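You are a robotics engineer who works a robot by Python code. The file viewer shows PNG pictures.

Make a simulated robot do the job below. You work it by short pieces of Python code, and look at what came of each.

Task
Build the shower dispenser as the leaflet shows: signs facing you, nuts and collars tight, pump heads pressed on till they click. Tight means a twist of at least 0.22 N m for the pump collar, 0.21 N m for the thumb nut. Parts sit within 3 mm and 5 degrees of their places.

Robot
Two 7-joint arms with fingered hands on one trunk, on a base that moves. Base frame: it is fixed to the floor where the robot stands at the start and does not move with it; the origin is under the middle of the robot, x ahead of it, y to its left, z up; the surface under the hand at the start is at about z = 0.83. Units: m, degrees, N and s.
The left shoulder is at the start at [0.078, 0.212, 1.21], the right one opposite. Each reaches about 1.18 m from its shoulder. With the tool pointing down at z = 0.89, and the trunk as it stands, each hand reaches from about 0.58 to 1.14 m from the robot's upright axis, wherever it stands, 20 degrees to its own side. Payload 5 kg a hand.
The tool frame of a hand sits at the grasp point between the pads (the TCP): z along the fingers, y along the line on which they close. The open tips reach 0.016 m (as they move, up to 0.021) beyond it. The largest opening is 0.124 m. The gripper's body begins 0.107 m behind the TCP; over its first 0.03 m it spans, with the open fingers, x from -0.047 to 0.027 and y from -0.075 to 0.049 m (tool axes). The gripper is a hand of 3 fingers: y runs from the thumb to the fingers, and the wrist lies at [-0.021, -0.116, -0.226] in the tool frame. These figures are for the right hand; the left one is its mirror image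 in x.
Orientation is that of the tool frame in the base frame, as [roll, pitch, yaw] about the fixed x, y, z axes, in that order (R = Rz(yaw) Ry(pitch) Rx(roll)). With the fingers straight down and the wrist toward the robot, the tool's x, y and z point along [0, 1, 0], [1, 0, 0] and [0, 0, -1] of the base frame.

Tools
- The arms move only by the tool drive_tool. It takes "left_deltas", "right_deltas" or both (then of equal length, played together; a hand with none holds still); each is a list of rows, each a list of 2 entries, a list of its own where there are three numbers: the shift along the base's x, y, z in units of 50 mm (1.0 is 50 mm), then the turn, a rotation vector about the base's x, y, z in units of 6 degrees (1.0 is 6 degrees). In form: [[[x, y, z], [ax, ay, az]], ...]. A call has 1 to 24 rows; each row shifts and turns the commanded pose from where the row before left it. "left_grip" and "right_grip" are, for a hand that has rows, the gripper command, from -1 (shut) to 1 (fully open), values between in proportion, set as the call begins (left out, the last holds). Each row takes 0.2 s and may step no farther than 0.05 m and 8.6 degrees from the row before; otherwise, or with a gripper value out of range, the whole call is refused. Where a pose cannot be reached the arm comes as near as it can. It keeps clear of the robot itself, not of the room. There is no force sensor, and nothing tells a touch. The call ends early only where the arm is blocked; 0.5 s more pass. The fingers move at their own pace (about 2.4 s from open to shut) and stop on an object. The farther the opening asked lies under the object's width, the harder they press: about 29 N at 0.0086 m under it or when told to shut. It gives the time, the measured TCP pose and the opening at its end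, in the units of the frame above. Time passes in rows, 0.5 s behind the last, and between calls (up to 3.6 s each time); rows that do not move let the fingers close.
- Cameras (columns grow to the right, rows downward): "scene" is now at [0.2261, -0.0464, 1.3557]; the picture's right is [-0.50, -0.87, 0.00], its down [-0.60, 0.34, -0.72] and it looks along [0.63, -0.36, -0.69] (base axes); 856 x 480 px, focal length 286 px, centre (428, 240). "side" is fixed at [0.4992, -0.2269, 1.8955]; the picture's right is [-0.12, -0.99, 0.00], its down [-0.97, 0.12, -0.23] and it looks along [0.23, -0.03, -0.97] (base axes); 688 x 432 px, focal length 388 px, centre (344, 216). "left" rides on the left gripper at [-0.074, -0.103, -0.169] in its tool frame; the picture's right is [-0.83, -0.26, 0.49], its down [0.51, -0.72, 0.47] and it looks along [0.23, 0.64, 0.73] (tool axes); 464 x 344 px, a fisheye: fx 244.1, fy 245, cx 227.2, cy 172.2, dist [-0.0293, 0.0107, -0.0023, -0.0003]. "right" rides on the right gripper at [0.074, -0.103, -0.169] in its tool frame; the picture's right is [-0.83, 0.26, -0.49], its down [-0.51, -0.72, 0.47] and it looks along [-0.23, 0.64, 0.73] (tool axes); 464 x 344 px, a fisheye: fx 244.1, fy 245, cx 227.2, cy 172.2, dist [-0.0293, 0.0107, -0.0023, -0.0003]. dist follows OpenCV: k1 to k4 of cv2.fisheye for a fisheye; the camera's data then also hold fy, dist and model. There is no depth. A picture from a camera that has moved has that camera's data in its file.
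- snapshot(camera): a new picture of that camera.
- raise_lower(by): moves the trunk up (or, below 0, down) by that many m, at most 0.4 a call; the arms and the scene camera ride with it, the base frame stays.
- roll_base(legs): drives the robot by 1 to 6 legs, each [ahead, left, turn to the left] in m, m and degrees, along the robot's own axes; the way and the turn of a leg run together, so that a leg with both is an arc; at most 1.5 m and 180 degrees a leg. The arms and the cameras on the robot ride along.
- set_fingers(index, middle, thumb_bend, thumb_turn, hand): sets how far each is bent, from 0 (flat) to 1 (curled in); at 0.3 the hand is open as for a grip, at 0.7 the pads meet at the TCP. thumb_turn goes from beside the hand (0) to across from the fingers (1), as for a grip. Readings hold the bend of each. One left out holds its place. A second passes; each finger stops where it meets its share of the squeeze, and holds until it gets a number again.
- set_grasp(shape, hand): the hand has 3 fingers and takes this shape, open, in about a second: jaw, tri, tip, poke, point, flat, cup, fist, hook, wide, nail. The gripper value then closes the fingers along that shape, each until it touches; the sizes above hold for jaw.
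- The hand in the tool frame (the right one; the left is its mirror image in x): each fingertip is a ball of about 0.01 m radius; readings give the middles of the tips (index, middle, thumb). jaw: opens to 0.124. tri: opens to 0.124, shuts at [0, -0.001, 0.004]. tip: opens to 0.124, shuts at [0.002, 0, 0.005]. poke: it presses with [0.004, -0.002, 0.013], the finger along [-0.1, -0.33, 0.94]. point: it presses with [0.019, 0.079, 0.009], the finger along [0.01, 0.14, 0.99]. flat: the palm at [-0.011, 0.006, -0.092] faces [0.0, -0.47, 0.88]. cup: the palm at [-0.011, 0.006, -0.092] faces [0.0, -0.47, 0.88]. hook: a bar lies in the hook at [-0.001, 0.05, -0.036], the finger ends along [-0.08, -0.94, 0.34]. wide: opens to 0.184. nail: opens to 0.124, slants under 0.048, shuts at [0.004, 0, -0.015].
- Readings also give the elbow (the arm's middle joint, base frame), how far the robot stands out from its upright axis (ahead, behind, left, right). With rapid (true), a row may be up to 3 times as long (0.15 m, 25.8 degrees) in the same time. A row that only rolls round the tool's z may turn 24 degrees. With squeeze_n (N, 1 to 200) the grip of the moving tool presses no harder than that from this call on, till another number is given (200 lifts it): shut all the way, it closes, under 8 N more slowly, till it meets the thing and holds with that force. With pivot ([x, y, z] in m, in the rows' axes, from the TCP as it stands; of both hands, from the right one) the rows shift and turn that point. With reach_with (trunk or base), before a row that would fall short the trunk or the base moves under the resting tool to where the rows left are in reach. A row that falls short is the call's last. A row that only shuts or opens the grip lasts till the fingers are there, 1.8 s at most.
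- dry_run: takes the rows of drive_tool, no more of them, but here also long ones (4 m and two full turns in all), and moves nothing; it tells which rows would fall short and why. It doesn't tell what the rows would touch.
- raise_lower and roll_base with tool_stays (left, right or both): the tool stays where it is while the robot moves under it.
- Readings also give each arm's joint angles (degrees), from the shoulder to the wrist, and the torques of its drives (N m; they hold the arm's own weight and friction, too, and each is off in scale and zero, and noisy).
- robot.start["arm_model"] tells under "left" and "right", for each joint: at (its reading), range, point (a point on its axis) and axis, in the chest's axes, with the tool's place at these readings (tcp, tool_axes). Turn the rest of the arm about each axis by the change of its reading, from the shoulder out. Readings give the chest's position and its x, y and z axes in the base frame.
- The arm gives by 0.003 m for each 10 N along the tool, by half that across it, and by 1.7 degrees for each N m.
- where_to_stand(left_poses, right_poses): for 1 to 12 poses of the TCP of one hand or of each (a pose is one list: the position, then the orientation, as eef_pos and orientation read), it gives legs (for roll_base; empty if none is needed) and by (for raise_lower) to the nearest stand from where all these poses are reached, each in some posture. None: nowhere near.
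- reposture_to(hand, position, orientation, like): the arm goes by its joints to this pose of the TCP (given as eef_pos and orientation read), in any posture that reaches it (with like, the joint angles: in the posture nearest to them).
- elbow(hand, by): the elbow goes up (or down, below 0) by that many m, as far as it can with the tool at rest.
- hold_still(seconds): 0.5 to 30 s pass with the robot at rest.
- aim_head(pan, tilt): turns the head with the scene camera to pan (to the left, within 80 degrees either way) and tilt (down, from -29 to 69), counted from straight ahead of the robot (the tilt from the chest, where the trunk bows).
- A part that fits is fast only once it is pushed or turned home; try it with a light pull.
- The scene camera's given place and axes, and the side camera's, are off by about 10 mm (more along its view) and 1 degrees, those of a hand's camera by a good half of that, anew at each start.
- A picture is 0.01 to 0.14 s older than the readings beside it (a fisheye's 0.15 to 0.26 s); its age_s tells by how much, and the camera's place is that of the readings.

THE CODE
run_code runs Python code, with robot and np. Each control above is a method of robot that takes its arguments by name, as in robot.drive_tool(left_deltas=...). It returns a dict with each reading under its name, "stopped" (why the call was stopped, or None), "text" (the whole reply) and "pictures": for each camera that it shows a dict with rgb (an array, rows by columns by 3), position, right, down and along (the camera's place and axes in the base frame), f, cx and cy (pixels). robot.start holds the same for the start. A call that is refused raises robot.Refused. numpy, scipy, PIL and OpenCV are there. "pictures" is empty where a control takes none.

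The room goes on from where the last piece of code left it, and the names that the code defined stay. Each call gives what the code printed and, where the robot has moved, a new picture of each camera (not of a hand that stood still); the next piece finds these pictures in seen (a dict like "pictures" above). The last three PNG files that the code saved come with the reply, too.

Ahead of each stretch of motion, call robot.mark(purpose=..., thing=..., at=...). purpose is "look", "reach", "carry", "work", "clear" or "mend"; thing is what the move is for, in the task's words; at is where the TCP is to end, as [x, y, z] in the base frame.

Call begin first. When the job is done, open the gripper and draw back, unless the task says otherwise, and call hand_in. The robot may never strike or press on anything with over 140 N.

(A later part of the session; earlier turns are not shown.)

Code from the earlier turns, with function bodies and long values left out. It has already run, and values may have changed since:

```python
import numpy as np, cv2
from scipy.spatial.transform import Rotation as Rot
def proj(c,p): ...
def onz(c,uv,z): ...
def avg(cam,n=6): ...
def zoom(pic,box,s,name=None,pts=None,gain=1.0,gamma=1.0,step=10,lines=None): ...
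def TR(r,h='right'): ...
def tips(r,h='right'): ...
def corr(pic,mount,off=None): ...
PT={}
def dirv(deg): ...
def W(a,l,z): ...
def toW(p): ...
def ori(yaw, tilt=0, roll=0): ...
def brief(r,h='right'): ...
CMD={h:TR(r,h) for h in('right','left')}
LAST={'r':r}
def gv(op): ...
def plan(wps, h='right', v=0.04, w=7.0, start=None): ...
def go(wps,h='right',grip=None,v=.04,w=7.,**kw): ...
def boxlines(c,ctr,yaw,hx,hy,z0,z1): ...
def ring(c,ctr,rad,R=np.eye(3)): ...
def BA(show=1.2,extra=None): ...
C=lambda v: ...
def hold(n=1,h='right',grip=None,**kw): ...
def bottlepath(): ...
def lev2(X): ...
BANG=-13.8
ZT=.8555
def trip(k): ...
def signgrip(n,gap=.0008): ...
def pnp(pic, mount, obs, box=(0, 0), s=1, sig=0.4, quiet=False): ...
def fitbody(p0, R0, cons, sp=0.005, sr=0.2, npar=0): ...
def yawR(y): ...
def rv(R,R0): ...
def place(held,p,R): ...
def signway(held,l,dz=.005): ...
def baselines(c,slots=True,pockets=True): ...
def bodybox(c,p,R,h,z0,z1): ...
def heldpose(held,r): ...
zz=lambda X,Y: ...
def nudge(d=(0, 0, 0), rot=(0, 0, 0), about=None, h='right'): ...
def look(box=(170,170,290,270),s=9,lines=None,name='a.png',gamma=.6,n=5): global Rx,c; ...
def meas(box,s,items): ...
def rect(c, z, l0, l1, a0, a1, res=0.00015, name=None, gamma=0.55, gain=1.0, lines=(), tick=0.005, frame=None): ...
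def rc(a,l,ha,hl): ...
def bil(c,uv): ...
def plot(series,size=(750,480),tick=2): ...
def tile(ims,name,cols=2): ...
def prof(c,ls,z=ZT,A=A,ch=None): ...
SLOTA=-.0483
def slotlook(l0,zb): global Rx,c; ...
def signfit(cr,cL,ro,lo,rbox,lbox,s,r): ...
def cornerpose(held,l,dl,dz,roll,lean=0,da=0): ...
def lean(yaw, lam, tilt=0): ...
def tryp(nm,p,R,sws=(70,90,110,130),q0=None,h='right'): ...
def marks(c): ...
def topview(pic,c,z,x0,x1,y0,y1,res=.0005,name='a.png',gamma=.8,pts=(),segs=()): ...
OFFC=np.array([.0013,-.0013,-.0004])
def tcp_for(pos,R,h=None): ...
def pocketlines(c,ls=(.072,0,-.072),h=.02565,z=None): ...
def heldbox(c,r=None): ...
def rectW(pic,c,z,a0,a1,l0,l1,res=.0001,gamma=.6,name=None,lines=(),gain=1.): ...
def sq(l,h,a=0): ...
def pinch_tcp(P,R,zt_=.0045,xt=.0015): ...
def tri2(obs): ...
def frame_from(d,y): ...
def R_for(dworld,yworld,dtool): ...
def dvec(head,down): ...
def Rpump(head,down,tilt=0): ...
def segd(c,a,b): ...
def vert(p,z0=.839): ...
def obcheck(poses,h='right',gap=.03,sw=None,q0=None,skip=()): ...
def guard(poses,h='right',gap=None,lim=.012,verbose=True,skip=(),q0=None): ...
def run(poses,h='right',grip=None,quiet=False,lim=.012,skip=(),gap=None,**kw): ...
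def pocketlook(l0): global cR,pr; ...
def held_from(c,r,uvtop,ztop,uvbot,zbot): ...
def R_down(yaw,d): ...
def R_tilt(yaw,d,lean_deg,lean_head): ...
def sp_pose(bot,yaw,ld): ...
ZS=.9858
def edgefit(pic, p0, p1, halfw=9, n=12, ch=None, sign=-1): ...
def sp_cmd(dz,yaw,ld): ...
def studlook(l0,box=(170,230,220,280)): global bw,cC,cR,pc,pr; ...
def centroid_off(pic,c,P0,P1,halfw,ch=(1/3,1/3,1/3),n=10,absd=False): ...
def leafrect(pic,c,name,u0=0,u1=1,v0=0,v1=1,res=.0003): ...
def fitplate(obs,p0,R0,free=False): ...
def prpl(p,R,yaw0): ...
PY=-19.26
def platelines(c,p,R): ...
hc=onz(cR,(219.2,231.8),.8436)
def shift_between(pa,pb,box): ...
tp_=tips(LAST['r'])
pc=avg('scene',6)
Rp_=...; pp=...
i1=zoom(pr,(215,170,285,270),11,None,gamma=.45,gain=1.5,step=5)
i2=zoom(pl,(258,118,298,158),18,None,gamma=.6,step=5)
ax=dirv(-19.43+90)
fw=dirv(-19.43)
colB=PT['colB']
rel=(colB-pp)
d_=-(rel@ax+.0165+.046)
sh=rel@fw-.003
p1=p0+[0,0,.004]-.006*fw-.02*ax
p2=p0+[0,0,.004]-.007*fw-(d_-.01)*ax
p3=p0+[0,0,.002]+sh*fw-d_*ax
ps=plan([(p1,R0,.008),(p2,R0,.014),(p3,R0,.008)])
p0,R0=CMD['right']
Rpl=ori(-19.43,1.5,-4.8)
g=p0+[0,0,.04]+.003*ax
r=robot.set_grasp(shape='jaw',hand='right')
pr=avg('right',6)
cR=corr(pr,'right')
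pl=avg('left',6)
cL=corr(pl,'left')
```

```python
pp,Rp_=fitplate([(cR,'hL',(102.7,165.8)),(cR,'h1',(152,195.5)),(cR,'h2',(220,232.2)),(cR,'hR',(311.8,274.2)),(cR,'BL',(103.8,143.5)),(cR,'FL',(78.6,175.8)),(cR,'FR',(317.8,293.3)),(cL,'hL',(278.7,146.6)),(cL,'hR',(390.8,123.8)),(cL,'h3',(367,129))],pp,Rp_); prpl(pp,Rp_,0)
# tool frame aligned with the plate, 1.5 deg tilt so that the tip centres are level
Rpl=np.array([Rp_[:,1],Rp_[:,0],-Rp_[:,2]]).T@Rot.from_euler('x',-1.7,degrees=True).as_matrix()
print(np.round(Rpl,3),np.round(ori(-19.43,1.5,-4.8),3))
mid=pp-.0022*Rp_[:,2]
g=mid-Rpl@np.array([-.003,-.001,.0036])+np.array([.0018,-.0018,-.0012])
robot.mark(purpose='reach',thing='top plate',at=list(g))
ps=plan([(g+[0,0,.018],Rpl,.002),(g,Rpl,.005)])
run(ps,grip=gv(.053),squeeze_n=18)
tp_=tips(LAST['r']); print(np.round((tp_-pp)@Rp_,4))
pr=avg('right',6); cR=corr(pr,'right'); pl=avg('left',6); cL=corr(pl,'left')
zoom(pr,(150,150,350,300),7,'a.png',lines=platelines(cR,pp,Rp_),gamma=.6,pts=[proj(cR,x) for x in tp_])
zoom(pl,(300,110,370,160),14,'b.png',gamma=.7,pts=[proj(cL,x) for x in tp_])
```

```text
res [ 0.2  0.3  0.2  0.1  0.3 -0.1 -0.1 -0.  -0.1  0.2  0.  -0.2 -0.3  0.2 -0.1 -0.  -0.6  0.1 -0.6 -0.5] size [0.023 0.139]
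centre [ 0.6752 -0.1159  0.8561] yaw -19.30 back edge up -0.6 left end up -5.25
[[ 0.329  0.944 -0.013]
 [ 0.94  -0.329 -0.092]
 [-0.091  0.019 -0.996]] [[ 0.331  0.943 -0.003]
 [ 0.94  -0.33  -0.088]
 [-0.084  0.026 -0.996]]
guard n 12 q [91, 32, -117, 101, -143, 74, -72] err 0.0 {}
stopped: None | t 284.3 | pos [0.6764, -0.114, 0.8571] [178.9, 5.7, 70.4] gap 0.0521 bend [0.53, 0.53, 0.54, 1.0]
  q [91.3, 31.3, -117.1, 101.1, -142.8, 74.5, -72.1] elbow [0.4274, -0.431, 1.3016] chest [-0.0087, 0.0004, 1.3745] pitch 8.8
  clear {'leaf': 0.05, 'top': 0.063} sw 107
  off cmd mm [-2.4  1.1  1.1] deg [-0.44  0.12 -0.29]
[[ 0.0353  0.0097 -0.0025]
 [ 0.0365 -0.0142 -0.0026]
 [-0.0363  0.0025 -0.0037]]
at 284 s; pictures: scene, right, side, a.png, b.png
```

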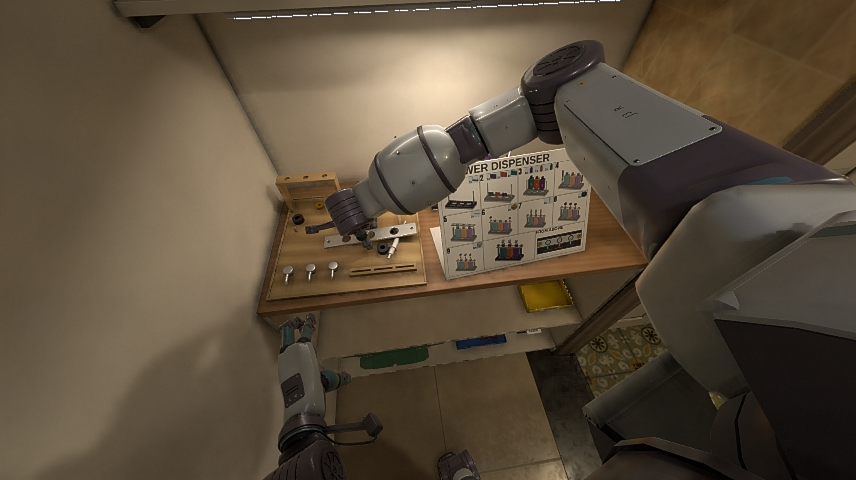

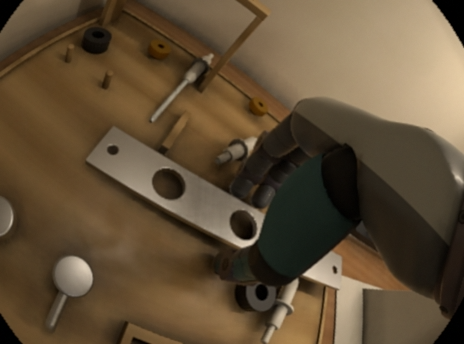

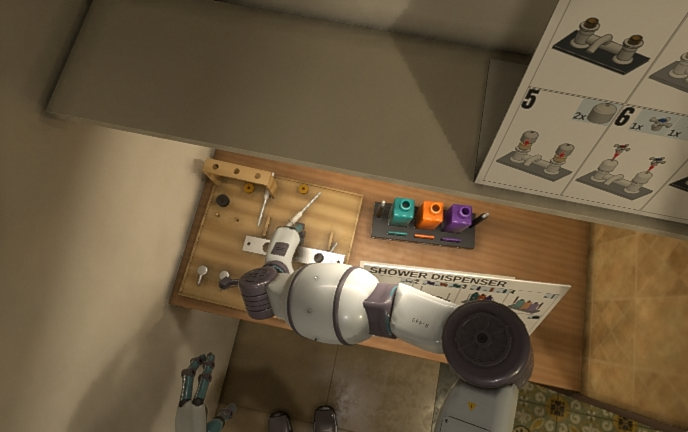

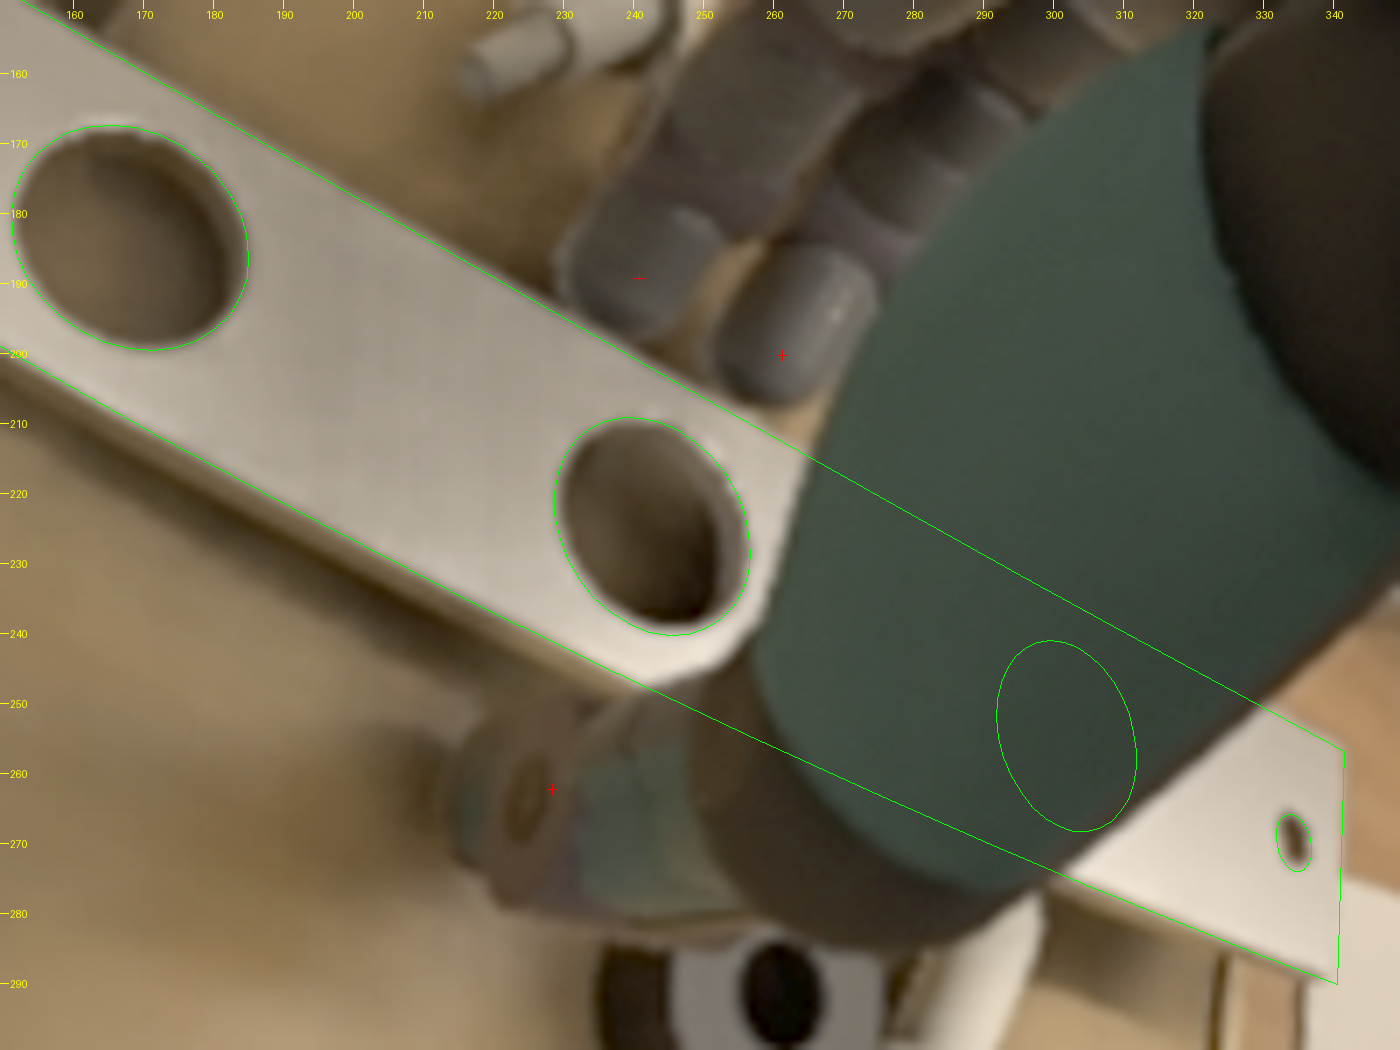

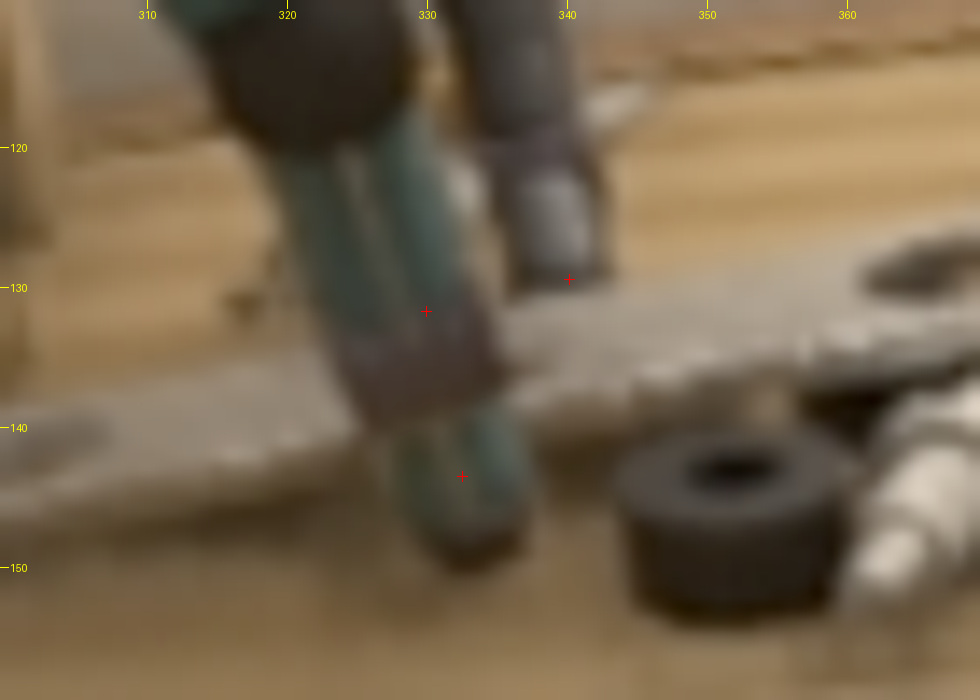

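```python
hold(1,grip=-1,squeeze_n=18); print(LAST['r']['right_fingertips'])
robot.mark(purpose='carry',thing='top plate',at=list(W(0,0,.972)))
p0,R0=CMD['right']
go([(p0+[0,0,.012],R0,.006),(p0+[0,0,.035],ori(-19.3,1.2,0),.012,2.5)],quiet=True); brief(LAST['r']); print(LAST['r']['right_fingertips'],LAST['r']['right_joint torques'])
pr=avg('right',8); cR=corr(pr,'right'); pl=avg('left',6); cL=corr(pl,'left')
i1=zoom(pr,(78,118,198,208),7,None,gamma=.7); i2=zoom(pr,(220,195,350,300),6,None,gamma=.8); tile([i1,i2],'a.png')
zoom(pl,(260,100,410,155),10,'b.png',gamma=.7)
```

```text
stopped: None | t 285.8 | pos [0.6764, -0.1142, 0.8566] [179.0, 5.6, 70.4] gap 0.0369 bend [0.58, 0.58, 0.58, 1.0]
  q [91.3, 31.3, -117.1, 101.1, -142.9, 74.5, -72.1] elbow [0.4274, -0.431, 1.3016] chest [-0.0085, 0.0004, 1.3745] pitch 8.8
  clear {'leaf': 0.05, 'top': 0.063} sw 107
  off cmd mm [-2.4  0.9  0.6] deg [-0.31  0.18 -0.3 ]
[[0.0079, 0.0273, 0.005], [-0.0153, 0.0278, 0.005], [0.0006, -0.029, 0.003]]
stopped: None | t 287.4 | pos [0.6774, -0.1134, 0.8913] [178.9, 0.3, 70.4] gap 0.0369 bend [0.58, 0.58, 0.58, 1.0]
  q [93.6, 35.0, -115.9, 105.4, -143.2, 72.1, -70.3] elbow [0.4156, -0.4597, 1.3205] chest [-0.0082, 0.0005, 1.3743] pitch 8.9
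  clear {'leaf': 0.06, 'top': 0.099} sw 106
[[0.0087, 0.0271, 0.0047], [-0.0153, 0.0278, 0.005], [0.0006, -0.029, 0.003]] [40.53, 1.43, 12.43, 1.07, -1.07, 0.66, 0.27]
at 287 s; pictures: scene, right, side, a.png, b.png
```

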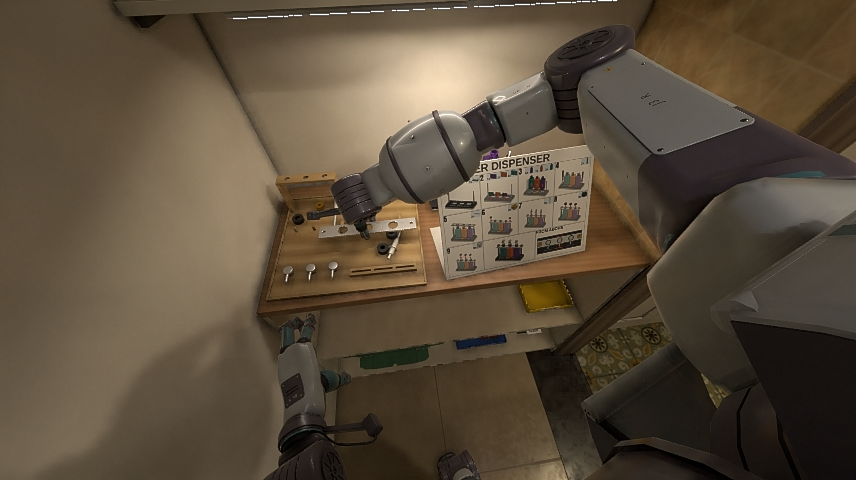

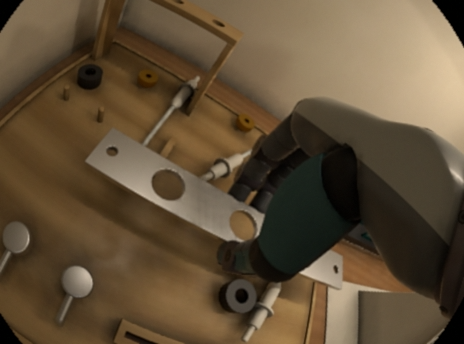

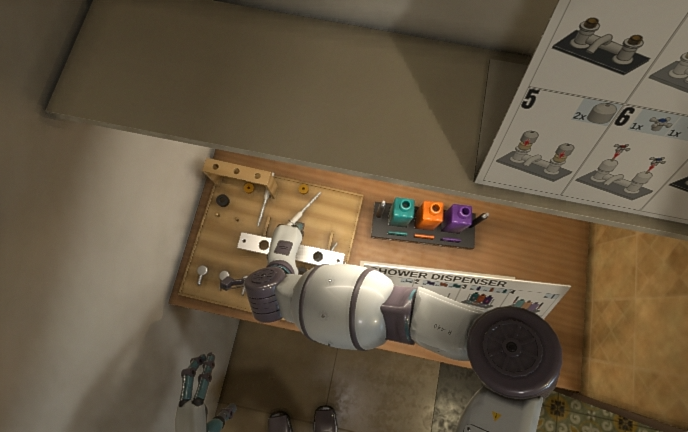

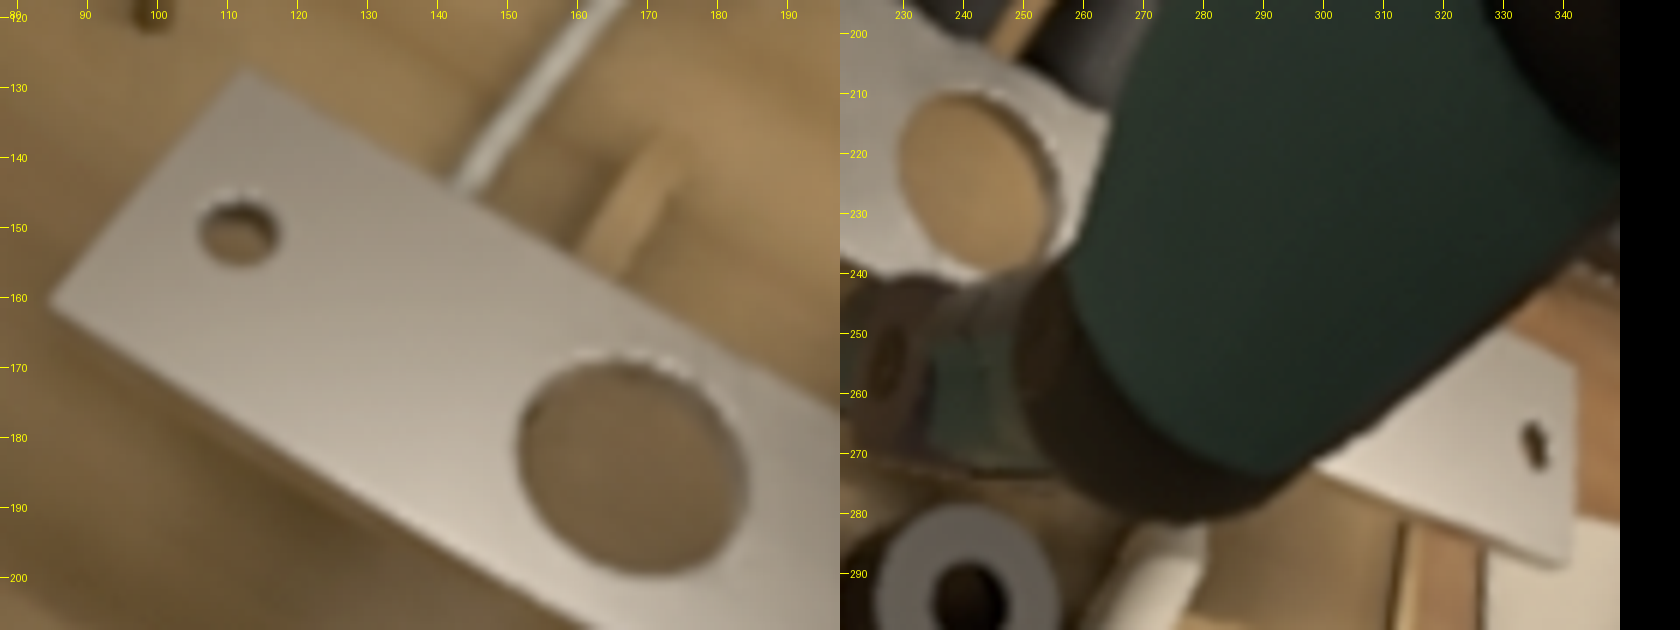

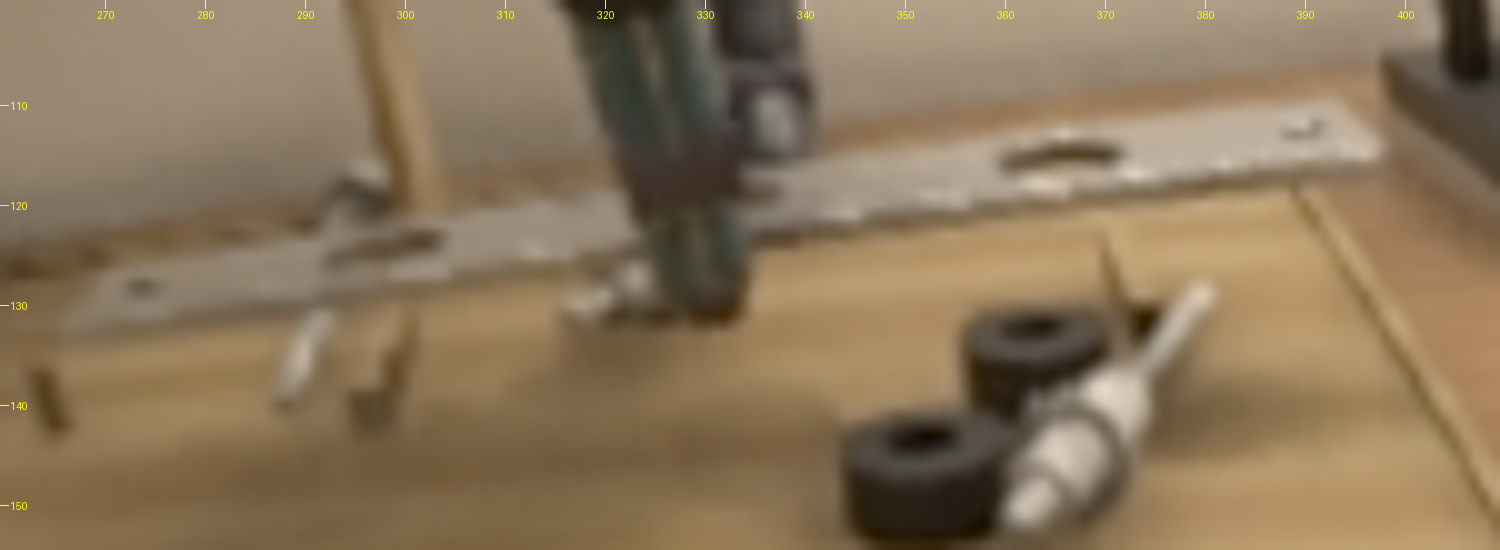

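```python
def plateobs(c): return [(c,'hL',(111.8,150.2)),(c,'h1',(167.8,184.0)),(c,'h2',(242.6,224.4)),(c,'hR',(335.4,268.7)),(c,'BL',(112.8,126.8)),(c,'FL',(84,160.3)),(c,'FR',(341.2,289)),(c,'BR',(342.6,255.5))]
pp,Rp_=fitplate(plateobs(cR)+[(cL,'hL',(273.6,128.2)),(cL,'hR',(389.8,112.2))],pp+[0,0,.035],yawR(-19.3)); prpl(pp,Rp_,0)
pt_,Rt_=TR(LAST['r']); hpl=((pp-pt_)@Rt_,Rt_.T@Rp_); print(hpl[0],np.round((tips(LAST['r'])-pp)@Rp_,4))
def camRot(c): return np.array([c['right'],c['down'],c['along']]).T
hplc=((pp-cR['position'])@camRot(cR),camRot(cR).T@Rp_)
def pl_pose(ctr,yaw=BANG):
    R=yawR(yaw)@hpl[1].T; return np.array(ctr)-R@hpl[0]+OFFC,R
wps=[(*pl_pose(W(-.10,.345,.95),-18),.03),(*pl_pose(W(-.03,.30,1.02),-15),.035),(*pl_pose(W(.005,.15,1.03)),.04),(*pl_pose(W(.008,0,1.028)),.03)]
ps=plan(wps)
for p,R in ps[::2]:
    c_=p+R@hpl[0]; print(np.round(toW(c_-.138*(R@hpl[1])[:,1]),3),end=' ')
print()
run(ps)
pr=avg('right',8); cR=corr(pr,'right')
pp=cR['position']+camRot(cR)@hplc[0]; Rp_=camRot(cR)@hplc[1]; prpl(toW(pp),Rp_,BANG)
def asmlines(c): return [ring(c,W(0,l,ZS),.0035) for l in (.125,-.125)]+[ring(c,W(0,l,.963),.007) for l in (.125,-.125)]+[ring(c,W(0,l,ZT),.007) for l in (.125,-.125)]+[ring(c,W(0,l,.991),.012) for l in (.072,0,-.072)]
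zoom(pr,(70,115,360,330),5,'a.png',gamma=.6,lines=platelines(cR,pp,Rp_)+asmlines(cR))
```

```text
res [ 0.1  0.4 -0.1 -0.6  0.1 -0.3 -0.3  0.2 -0.2 -0.   0.2  0.4  0.2  0.3 -0.3  0.1  0.6 -0.7 -0.3 -0.4] size [0.023 0.139]
centre [ 0.6768 -0.1169  0.8902] yaw -19.10 back edge up -0.5 left end up -0.71
[-0.0035  0.0006  0.0011] [[ 0.0267  0.012  -0.0027]
 [ 0.0272 -0.012  -0.0032]
 [-0.0295  0.0044 -0.0026]]
[-0.135  0.205  0.9  ] [-0.107  0.203  0.948] [-0.06   0.178  0.993] [-0.024  0.13   1.022] [-0.004  0.054  1.027] [ 0.007 -0.014  1.029] [ 0.008 -0.073  1.028] [ 0.009 -0.129  1.028] 
guard n 16 q [109, 68, -118, 98, -124, 47, -118] err 0.0 {}
stopped: None | t 291.0 | pos [0.7282, -0.4806, 1.03] [178.6, -0.2, 75.2] gap 0.0368 bend [0.59, 0.58, 0.58, 1.0]
  q [108.0, 67.8, -116.6, 97.9, -124.4, 47.7, -117.3] elbow [0.2238, -0.6436, 1.3918] chest [-0.0083, 0.0005, 1.3745] pitch 8.8
  clear {'shelf': 0.063, 'back': 0.061, 'right': 0.085} sw 105
  off cmd mm [-1.8  0.6  1.2] deg [-0.16  0.23 -0.5 ]
centre [ 0.006  -0.0001  1.0279] yaw -0.73 back edge up -0.3 left end up -0.22
at 291 s; pictures: scene, right, side, a.png
```

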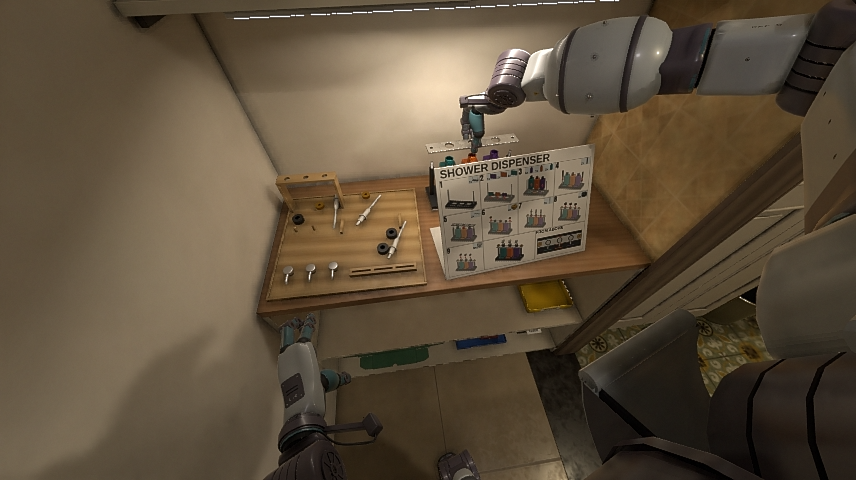

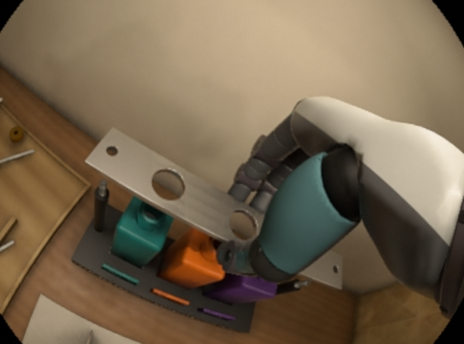

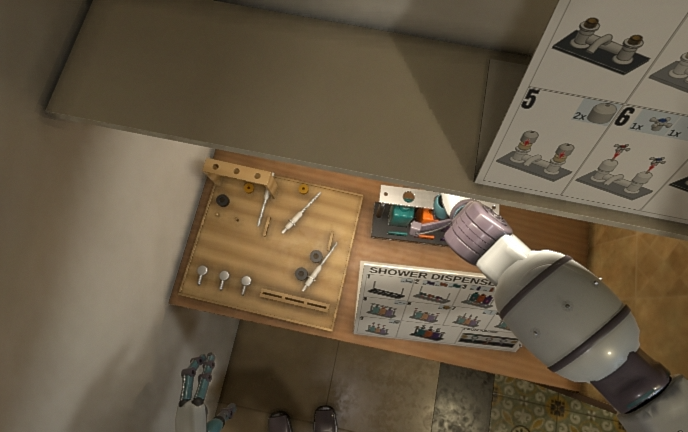

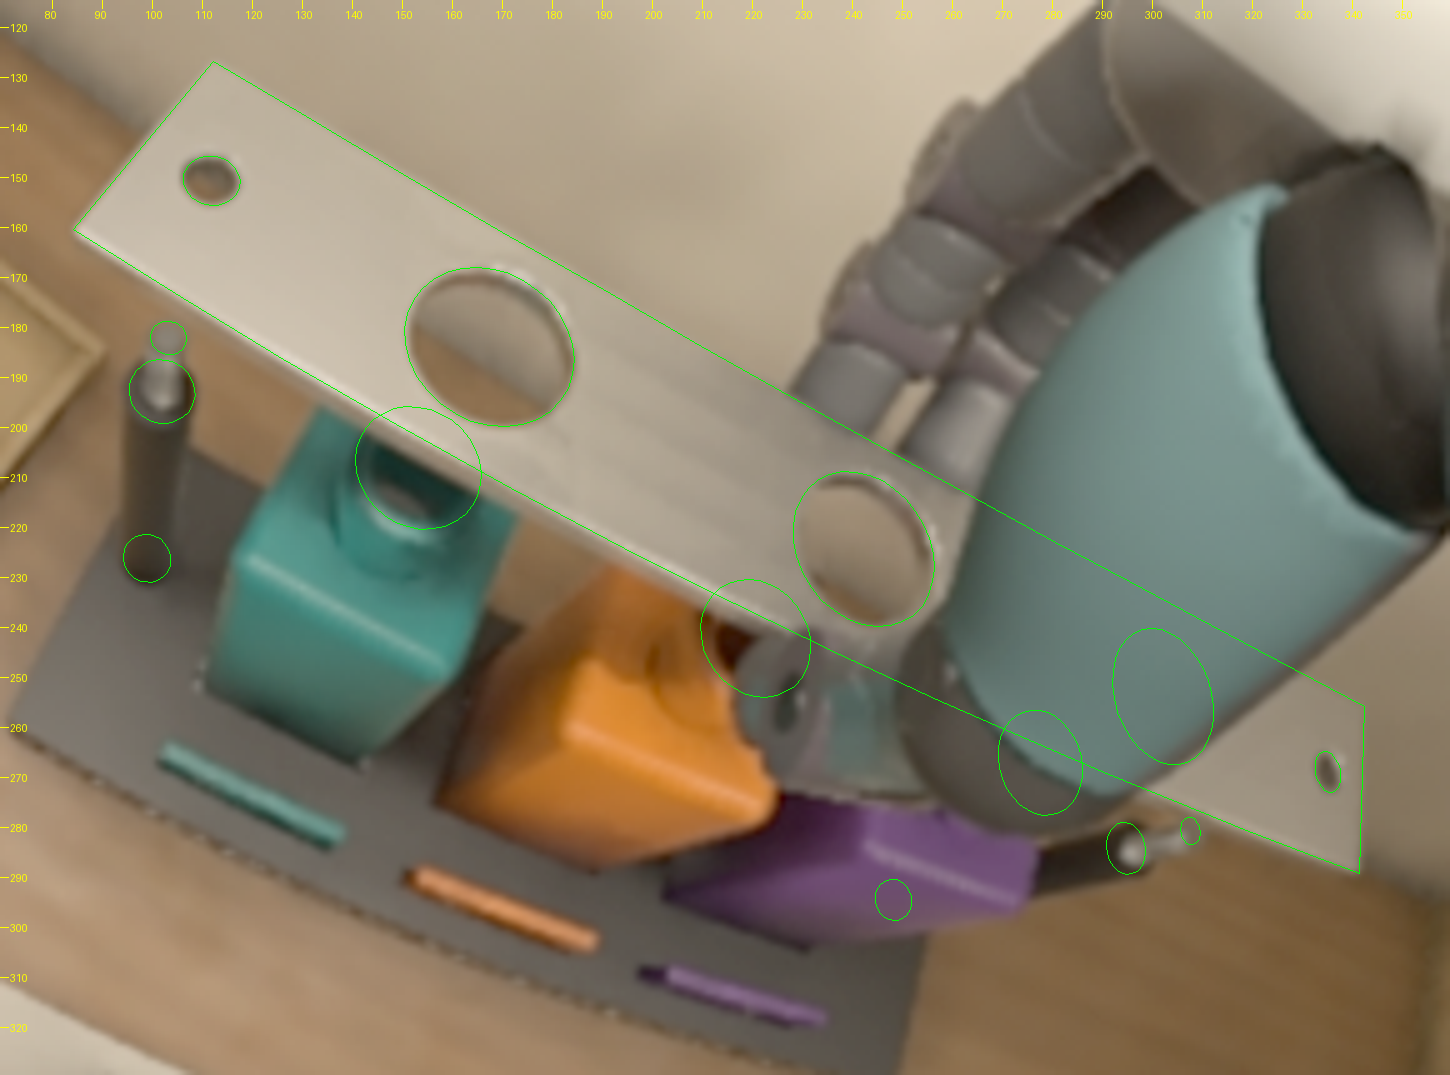

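```python
AL=asmlines(cR)
ims=[zoom(pr,(88,170,118,205),20,None,gamma=.6,step=5),zoom(pr,(288,268,318,298),20,None,gamma=.5,step=5),zoom(pr,(88,170,118,205),20,None,gamma=.6,step=5,lines=AL),zoom(pr,(288,268,318,298),20,None,gamma=.5,step=5,lines=AL)]
tile(ims[:2],'a.png'); tile(ims[2:],'b.png')
print(proj(cR,W(0,.125,ZS)),proj(cR,W(0,-.125,ZS)))
pc=avg('scene',8); cC=corr(pc,'scene'); ps_=avg('side',8); cS=corr(ps_,'side')
zoom(pc,(420,128,525,172),14,'c.png',gamma=.8,lines=platelines(cC,pp,Rp_)+asmlines(cC))
```

```text
[103.2157 182.0578] [307.6031 280.7191]
at 291 s; pictures: a.png, b.png, c.png
```

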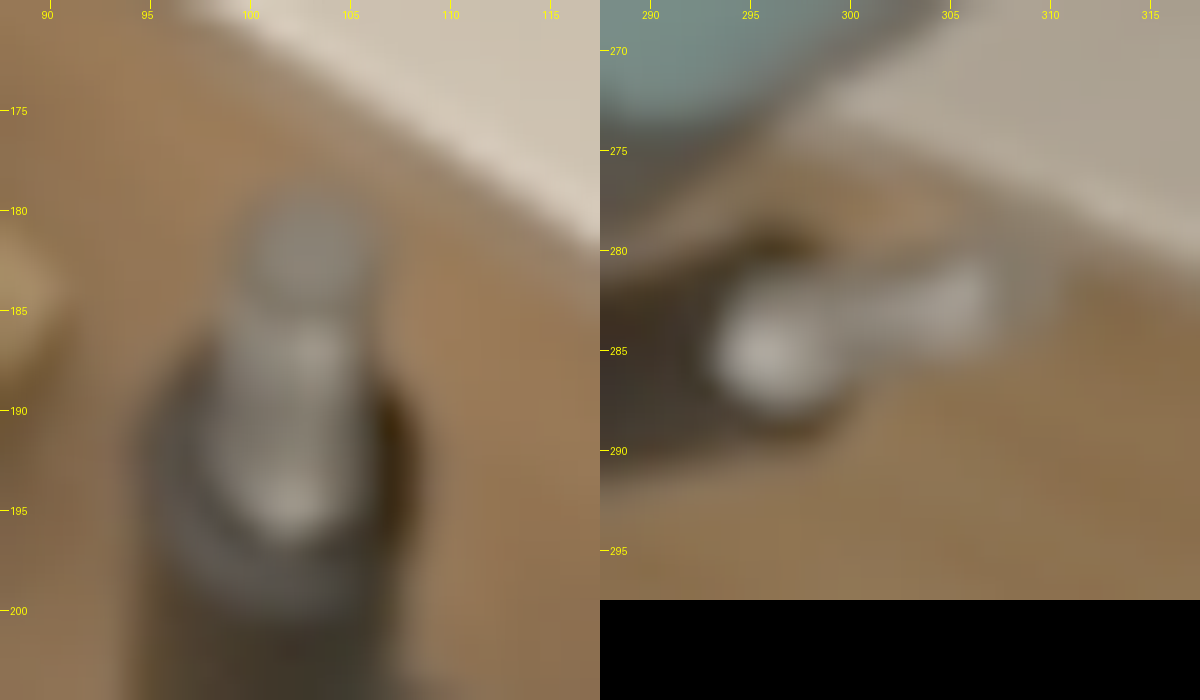

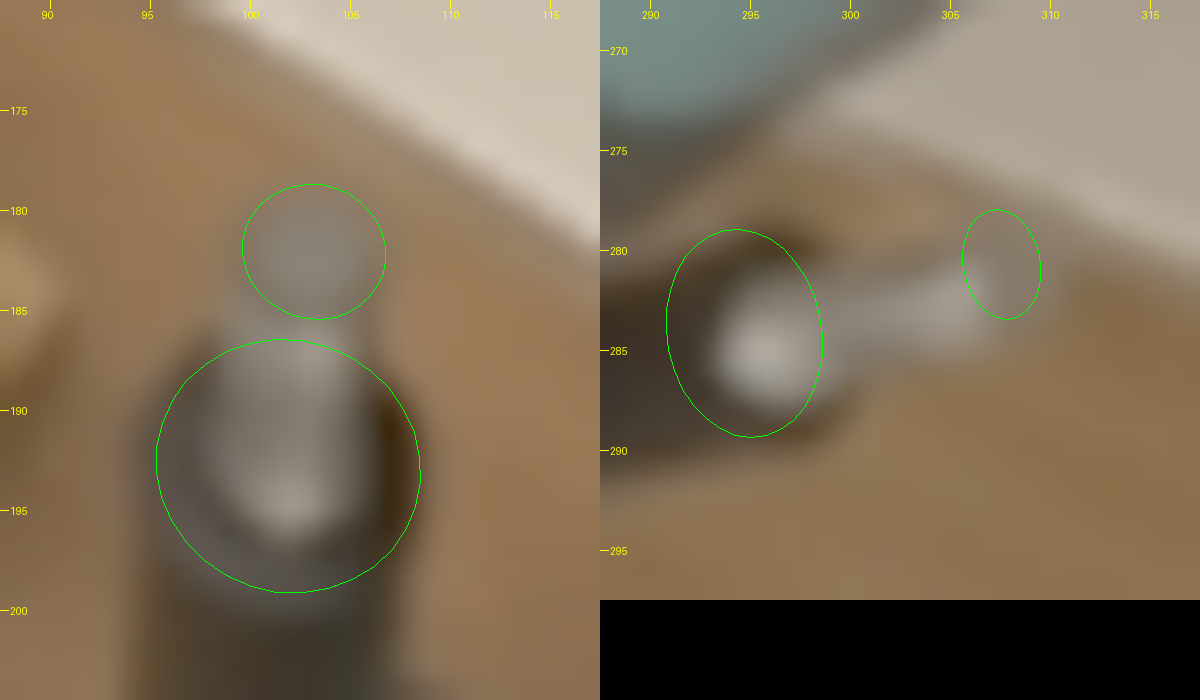

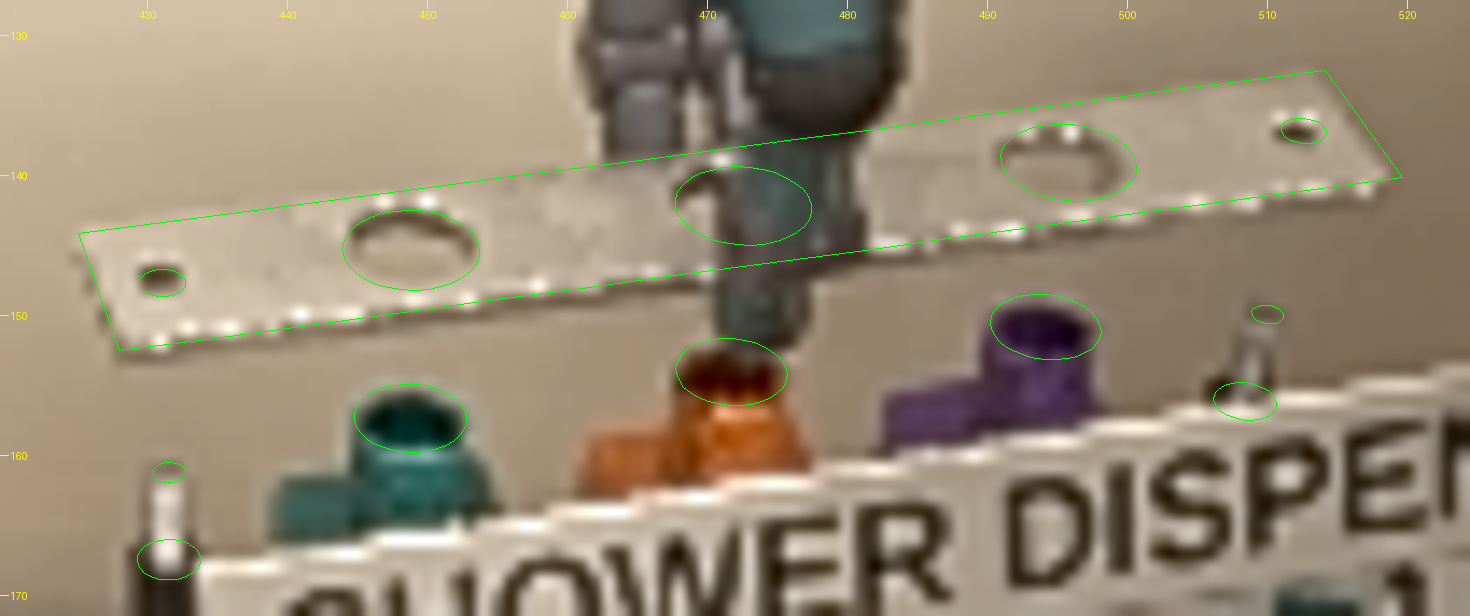

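```python
def studs_from(c,uvL,uvR):
    from scipy.optimize import brentq
    z=brentq(lambda z: np.linalg.norm(onz(c,uvL,z)-onz(c,uvR,z))-.25,.95,1.02)
    return onz(c,uvL,z),onz(c,uvR,z)
SL,SR=studs_from(cR,(102.9,181.9),(308.4,281.2)); print(toW(SL),toW(SR))
HL=pp+.125*Rp_[:,1]; HR=pp-.125*Rp_[:,1]; print(toW(HL),toW(HR))
dL=toW(SL)-toW(HL); dR=toW(SR)-toW(HR); d=(dL+dR)/2; dyaw=np.degrees((dR[0]-dL[0])/.25); print(d,dyaw)
piv=CMD['right'][0]+CMD['right'][1]@hpl[0]
dz=-(pp[2]-SL[2])+.005+.0045+.003
print(dz)
w1=nudge((d[0],d[1],dz+.012),(.2,0,dyaw),piv); w2=nudge((d[0],d[1],dz),(.2,0,dyaw),piv)
go([(*w1,.008,1),(*w2,.005)],quiet=True); brief(LAST['r'])
pr=avg('right',8); cR=corr(pr,'right')
pp=cR['position']+camRot(cR)@hplc[0]; Rp_=camRot(cR)@hplc[1]; prpl(toW(pp),Rp_,BANG)
zoom(pr,(70,115,360,330),5,'a.png',gamma=.6,lines=platelines(cR,pp,Rp_)+asmlines(cR))
pc=avg('scene',8); cC=corr(pc,'scene'); pl=avg('left',8); cL=corr(pl,'left')
zoom(pc,(420,135,525,175),14,'c.png',gamma=.8)
```

```text
[-0.0008  0.125   0.9873] [-0.001  -0.125   0.9873]
[0.0076 0.1249 1.0274] [ 0.0044 -0.1251  1.0284]
[-0.0069  0.0001 -0.0406] 0.6860300262848221
-0.028119390807437597
stopped: None | t 292.9 | pos [0.7219, -0.4776, 1.0017] [178.6, -0.2, 76.2] gap 0.0365 bend [0.59, 0.59, 0.58, 1.0]
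  q [105.4, 67.9, -116.8, 97.9, -126.9, 45.5, -115.9] elbow [0.221, -0.6407, 1.3764] chest [-0.0085, 0.0003, 1.3745] pitch 8.8
  clear {'leaf': 0.077, 'shelf': 0.087, 'back': 0.068, 'right': 0.084} sw 106
centre [0.0007 0.0003 0.9998] yaw 0.46 back edge up -0.2 left end up -0.14
at 293 s; pictures: scene, right, side, a.png, c.png
```

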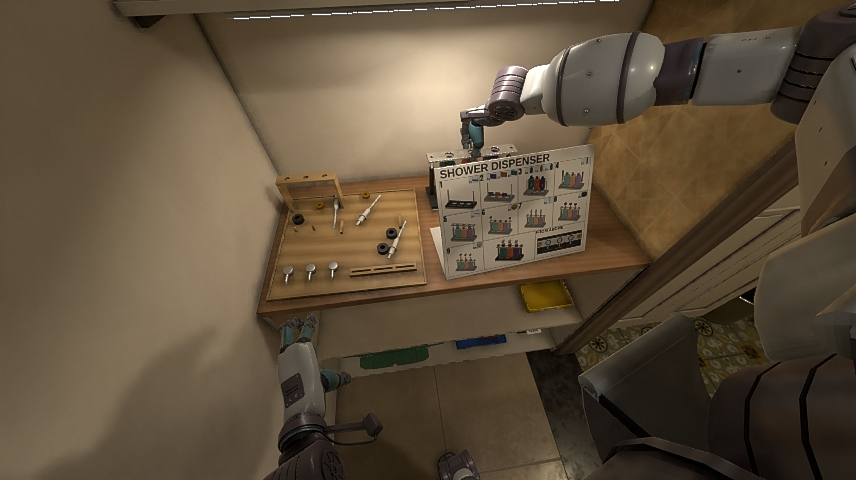

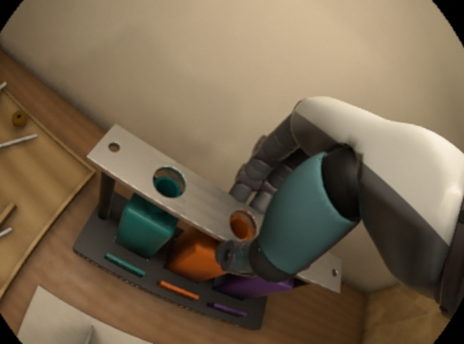

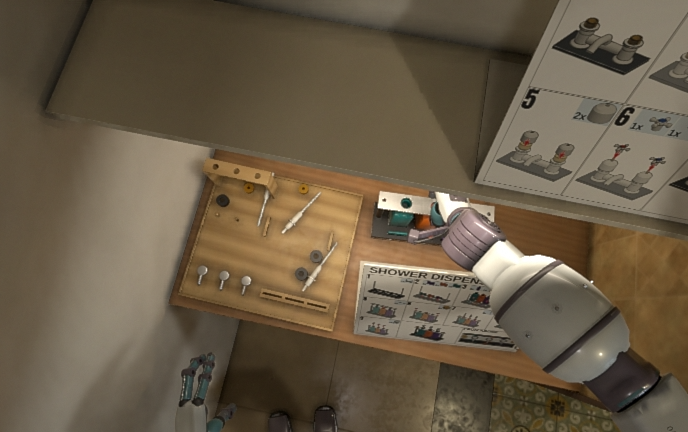

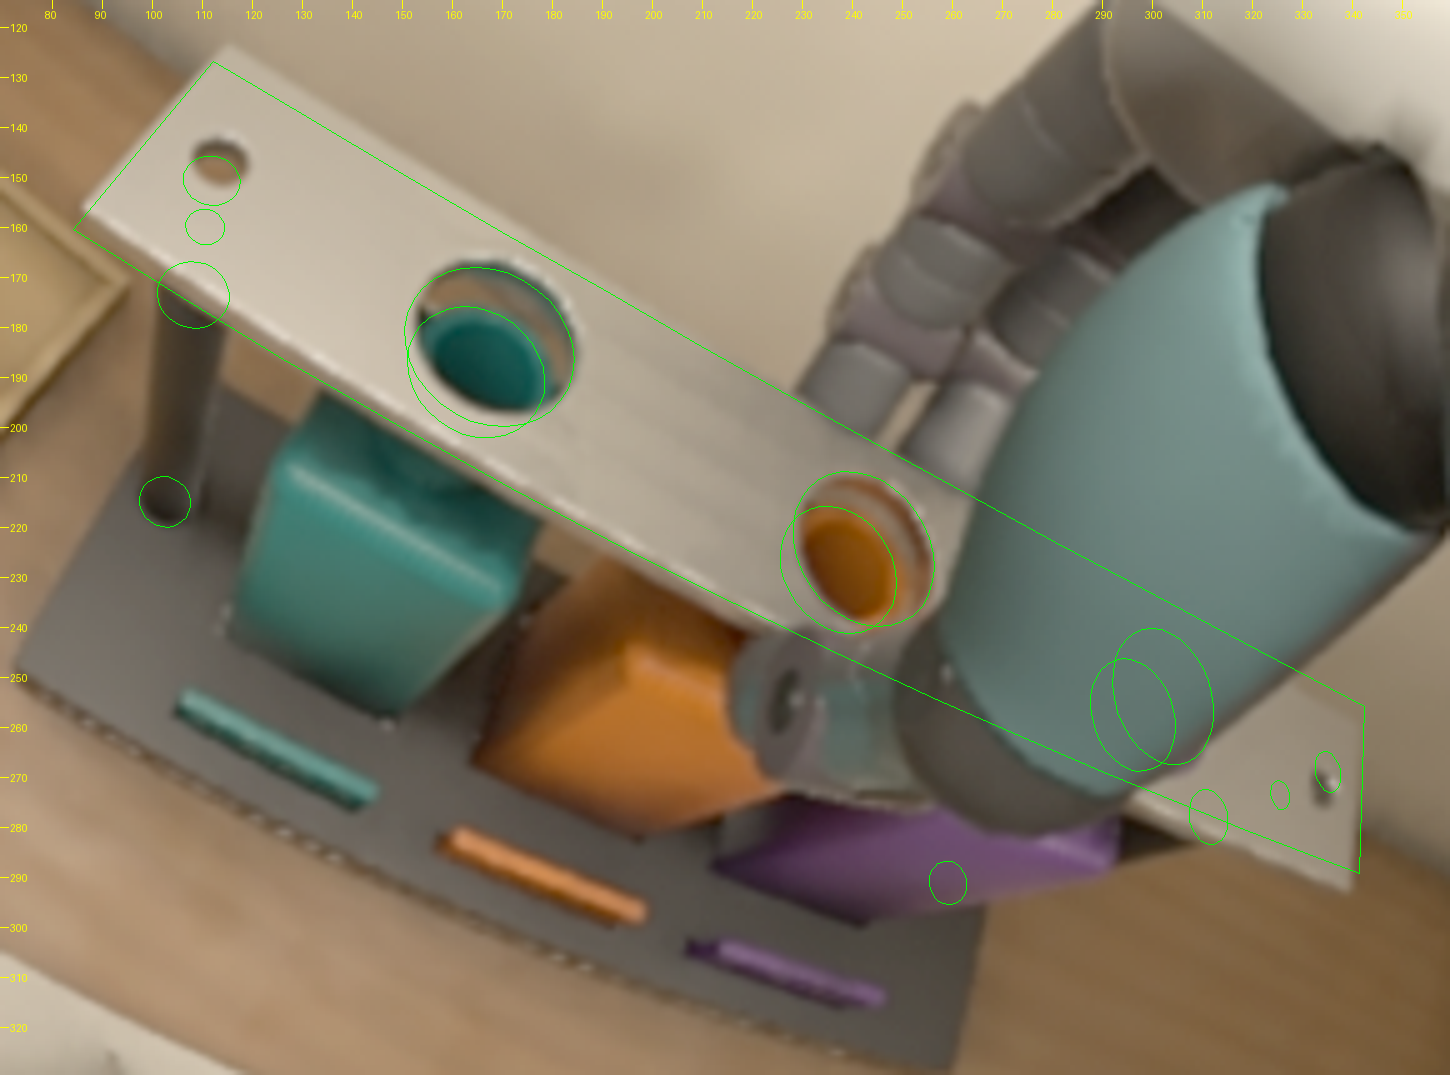

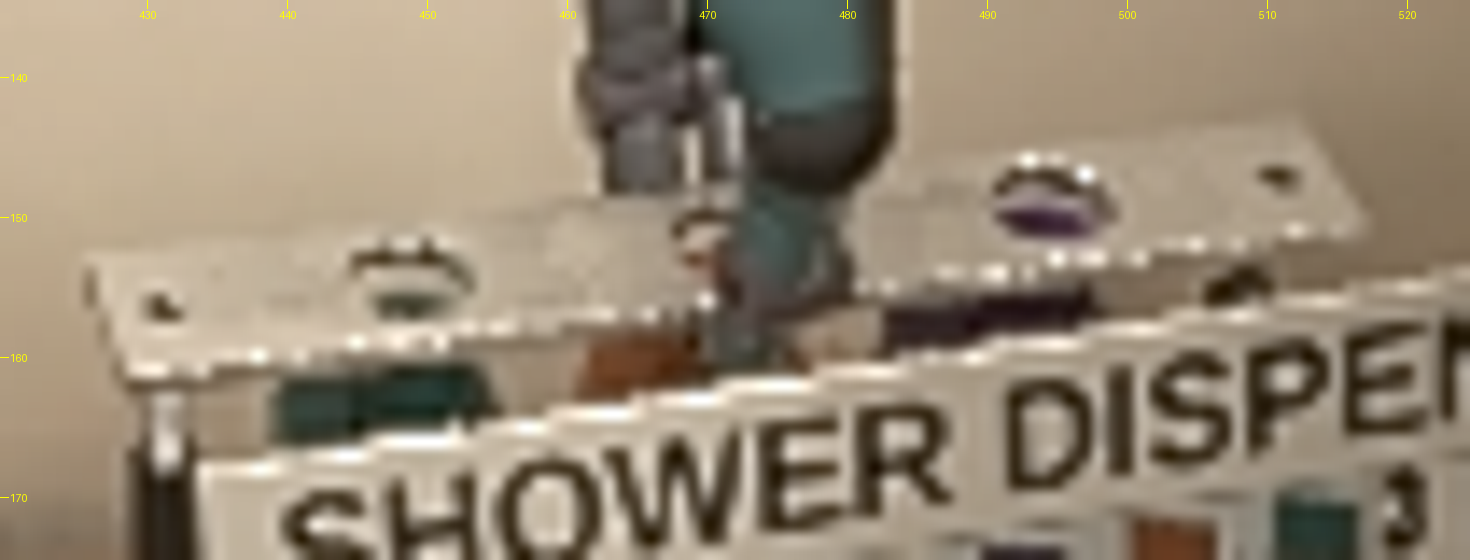

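```python
print(LAST['r']['right_fingertips'])
def basel(c):
    ls=np.linspace(-.139,.139,15)
    L_=[np.array([proj(c,W(.036,.139,ZT))]+[proj(c,W(-.061,l,ZT)) for l in ls[::-1]]+[proj(c,W(.036,-.139,ZT))])]
    for l in (.072,0,-.072):
        L_.append(np.array([proj(c,W(SLOTA+a,l+b,ZT)) for a,b in [(.003,.0257),(.003,-.0257),(-.003,-.0257),(-.003,.0257),(.003,.0257)]]))
    return L_+pocketlines(c)
i1=zoom(pr,(80,118,198,208),7,None,gamma=.8); i2=zoom(pr,(220,200,350,300),6,None,gamma=.6,gain=1.3); tile([i1,i2],'a.png')
zoom(pr,(65,165,280,335),7,'b.png',gamma=.55,lines=basel(cR)+asmlines(cR)[2:6])
```

```text
[[0.0082, 0.0265, 0.0047], [-0.0157, 0.0273, 0.0044], [0.0004, -0.0304, 0.0038]]
at 293 s; pictures: a.png, b.png
```

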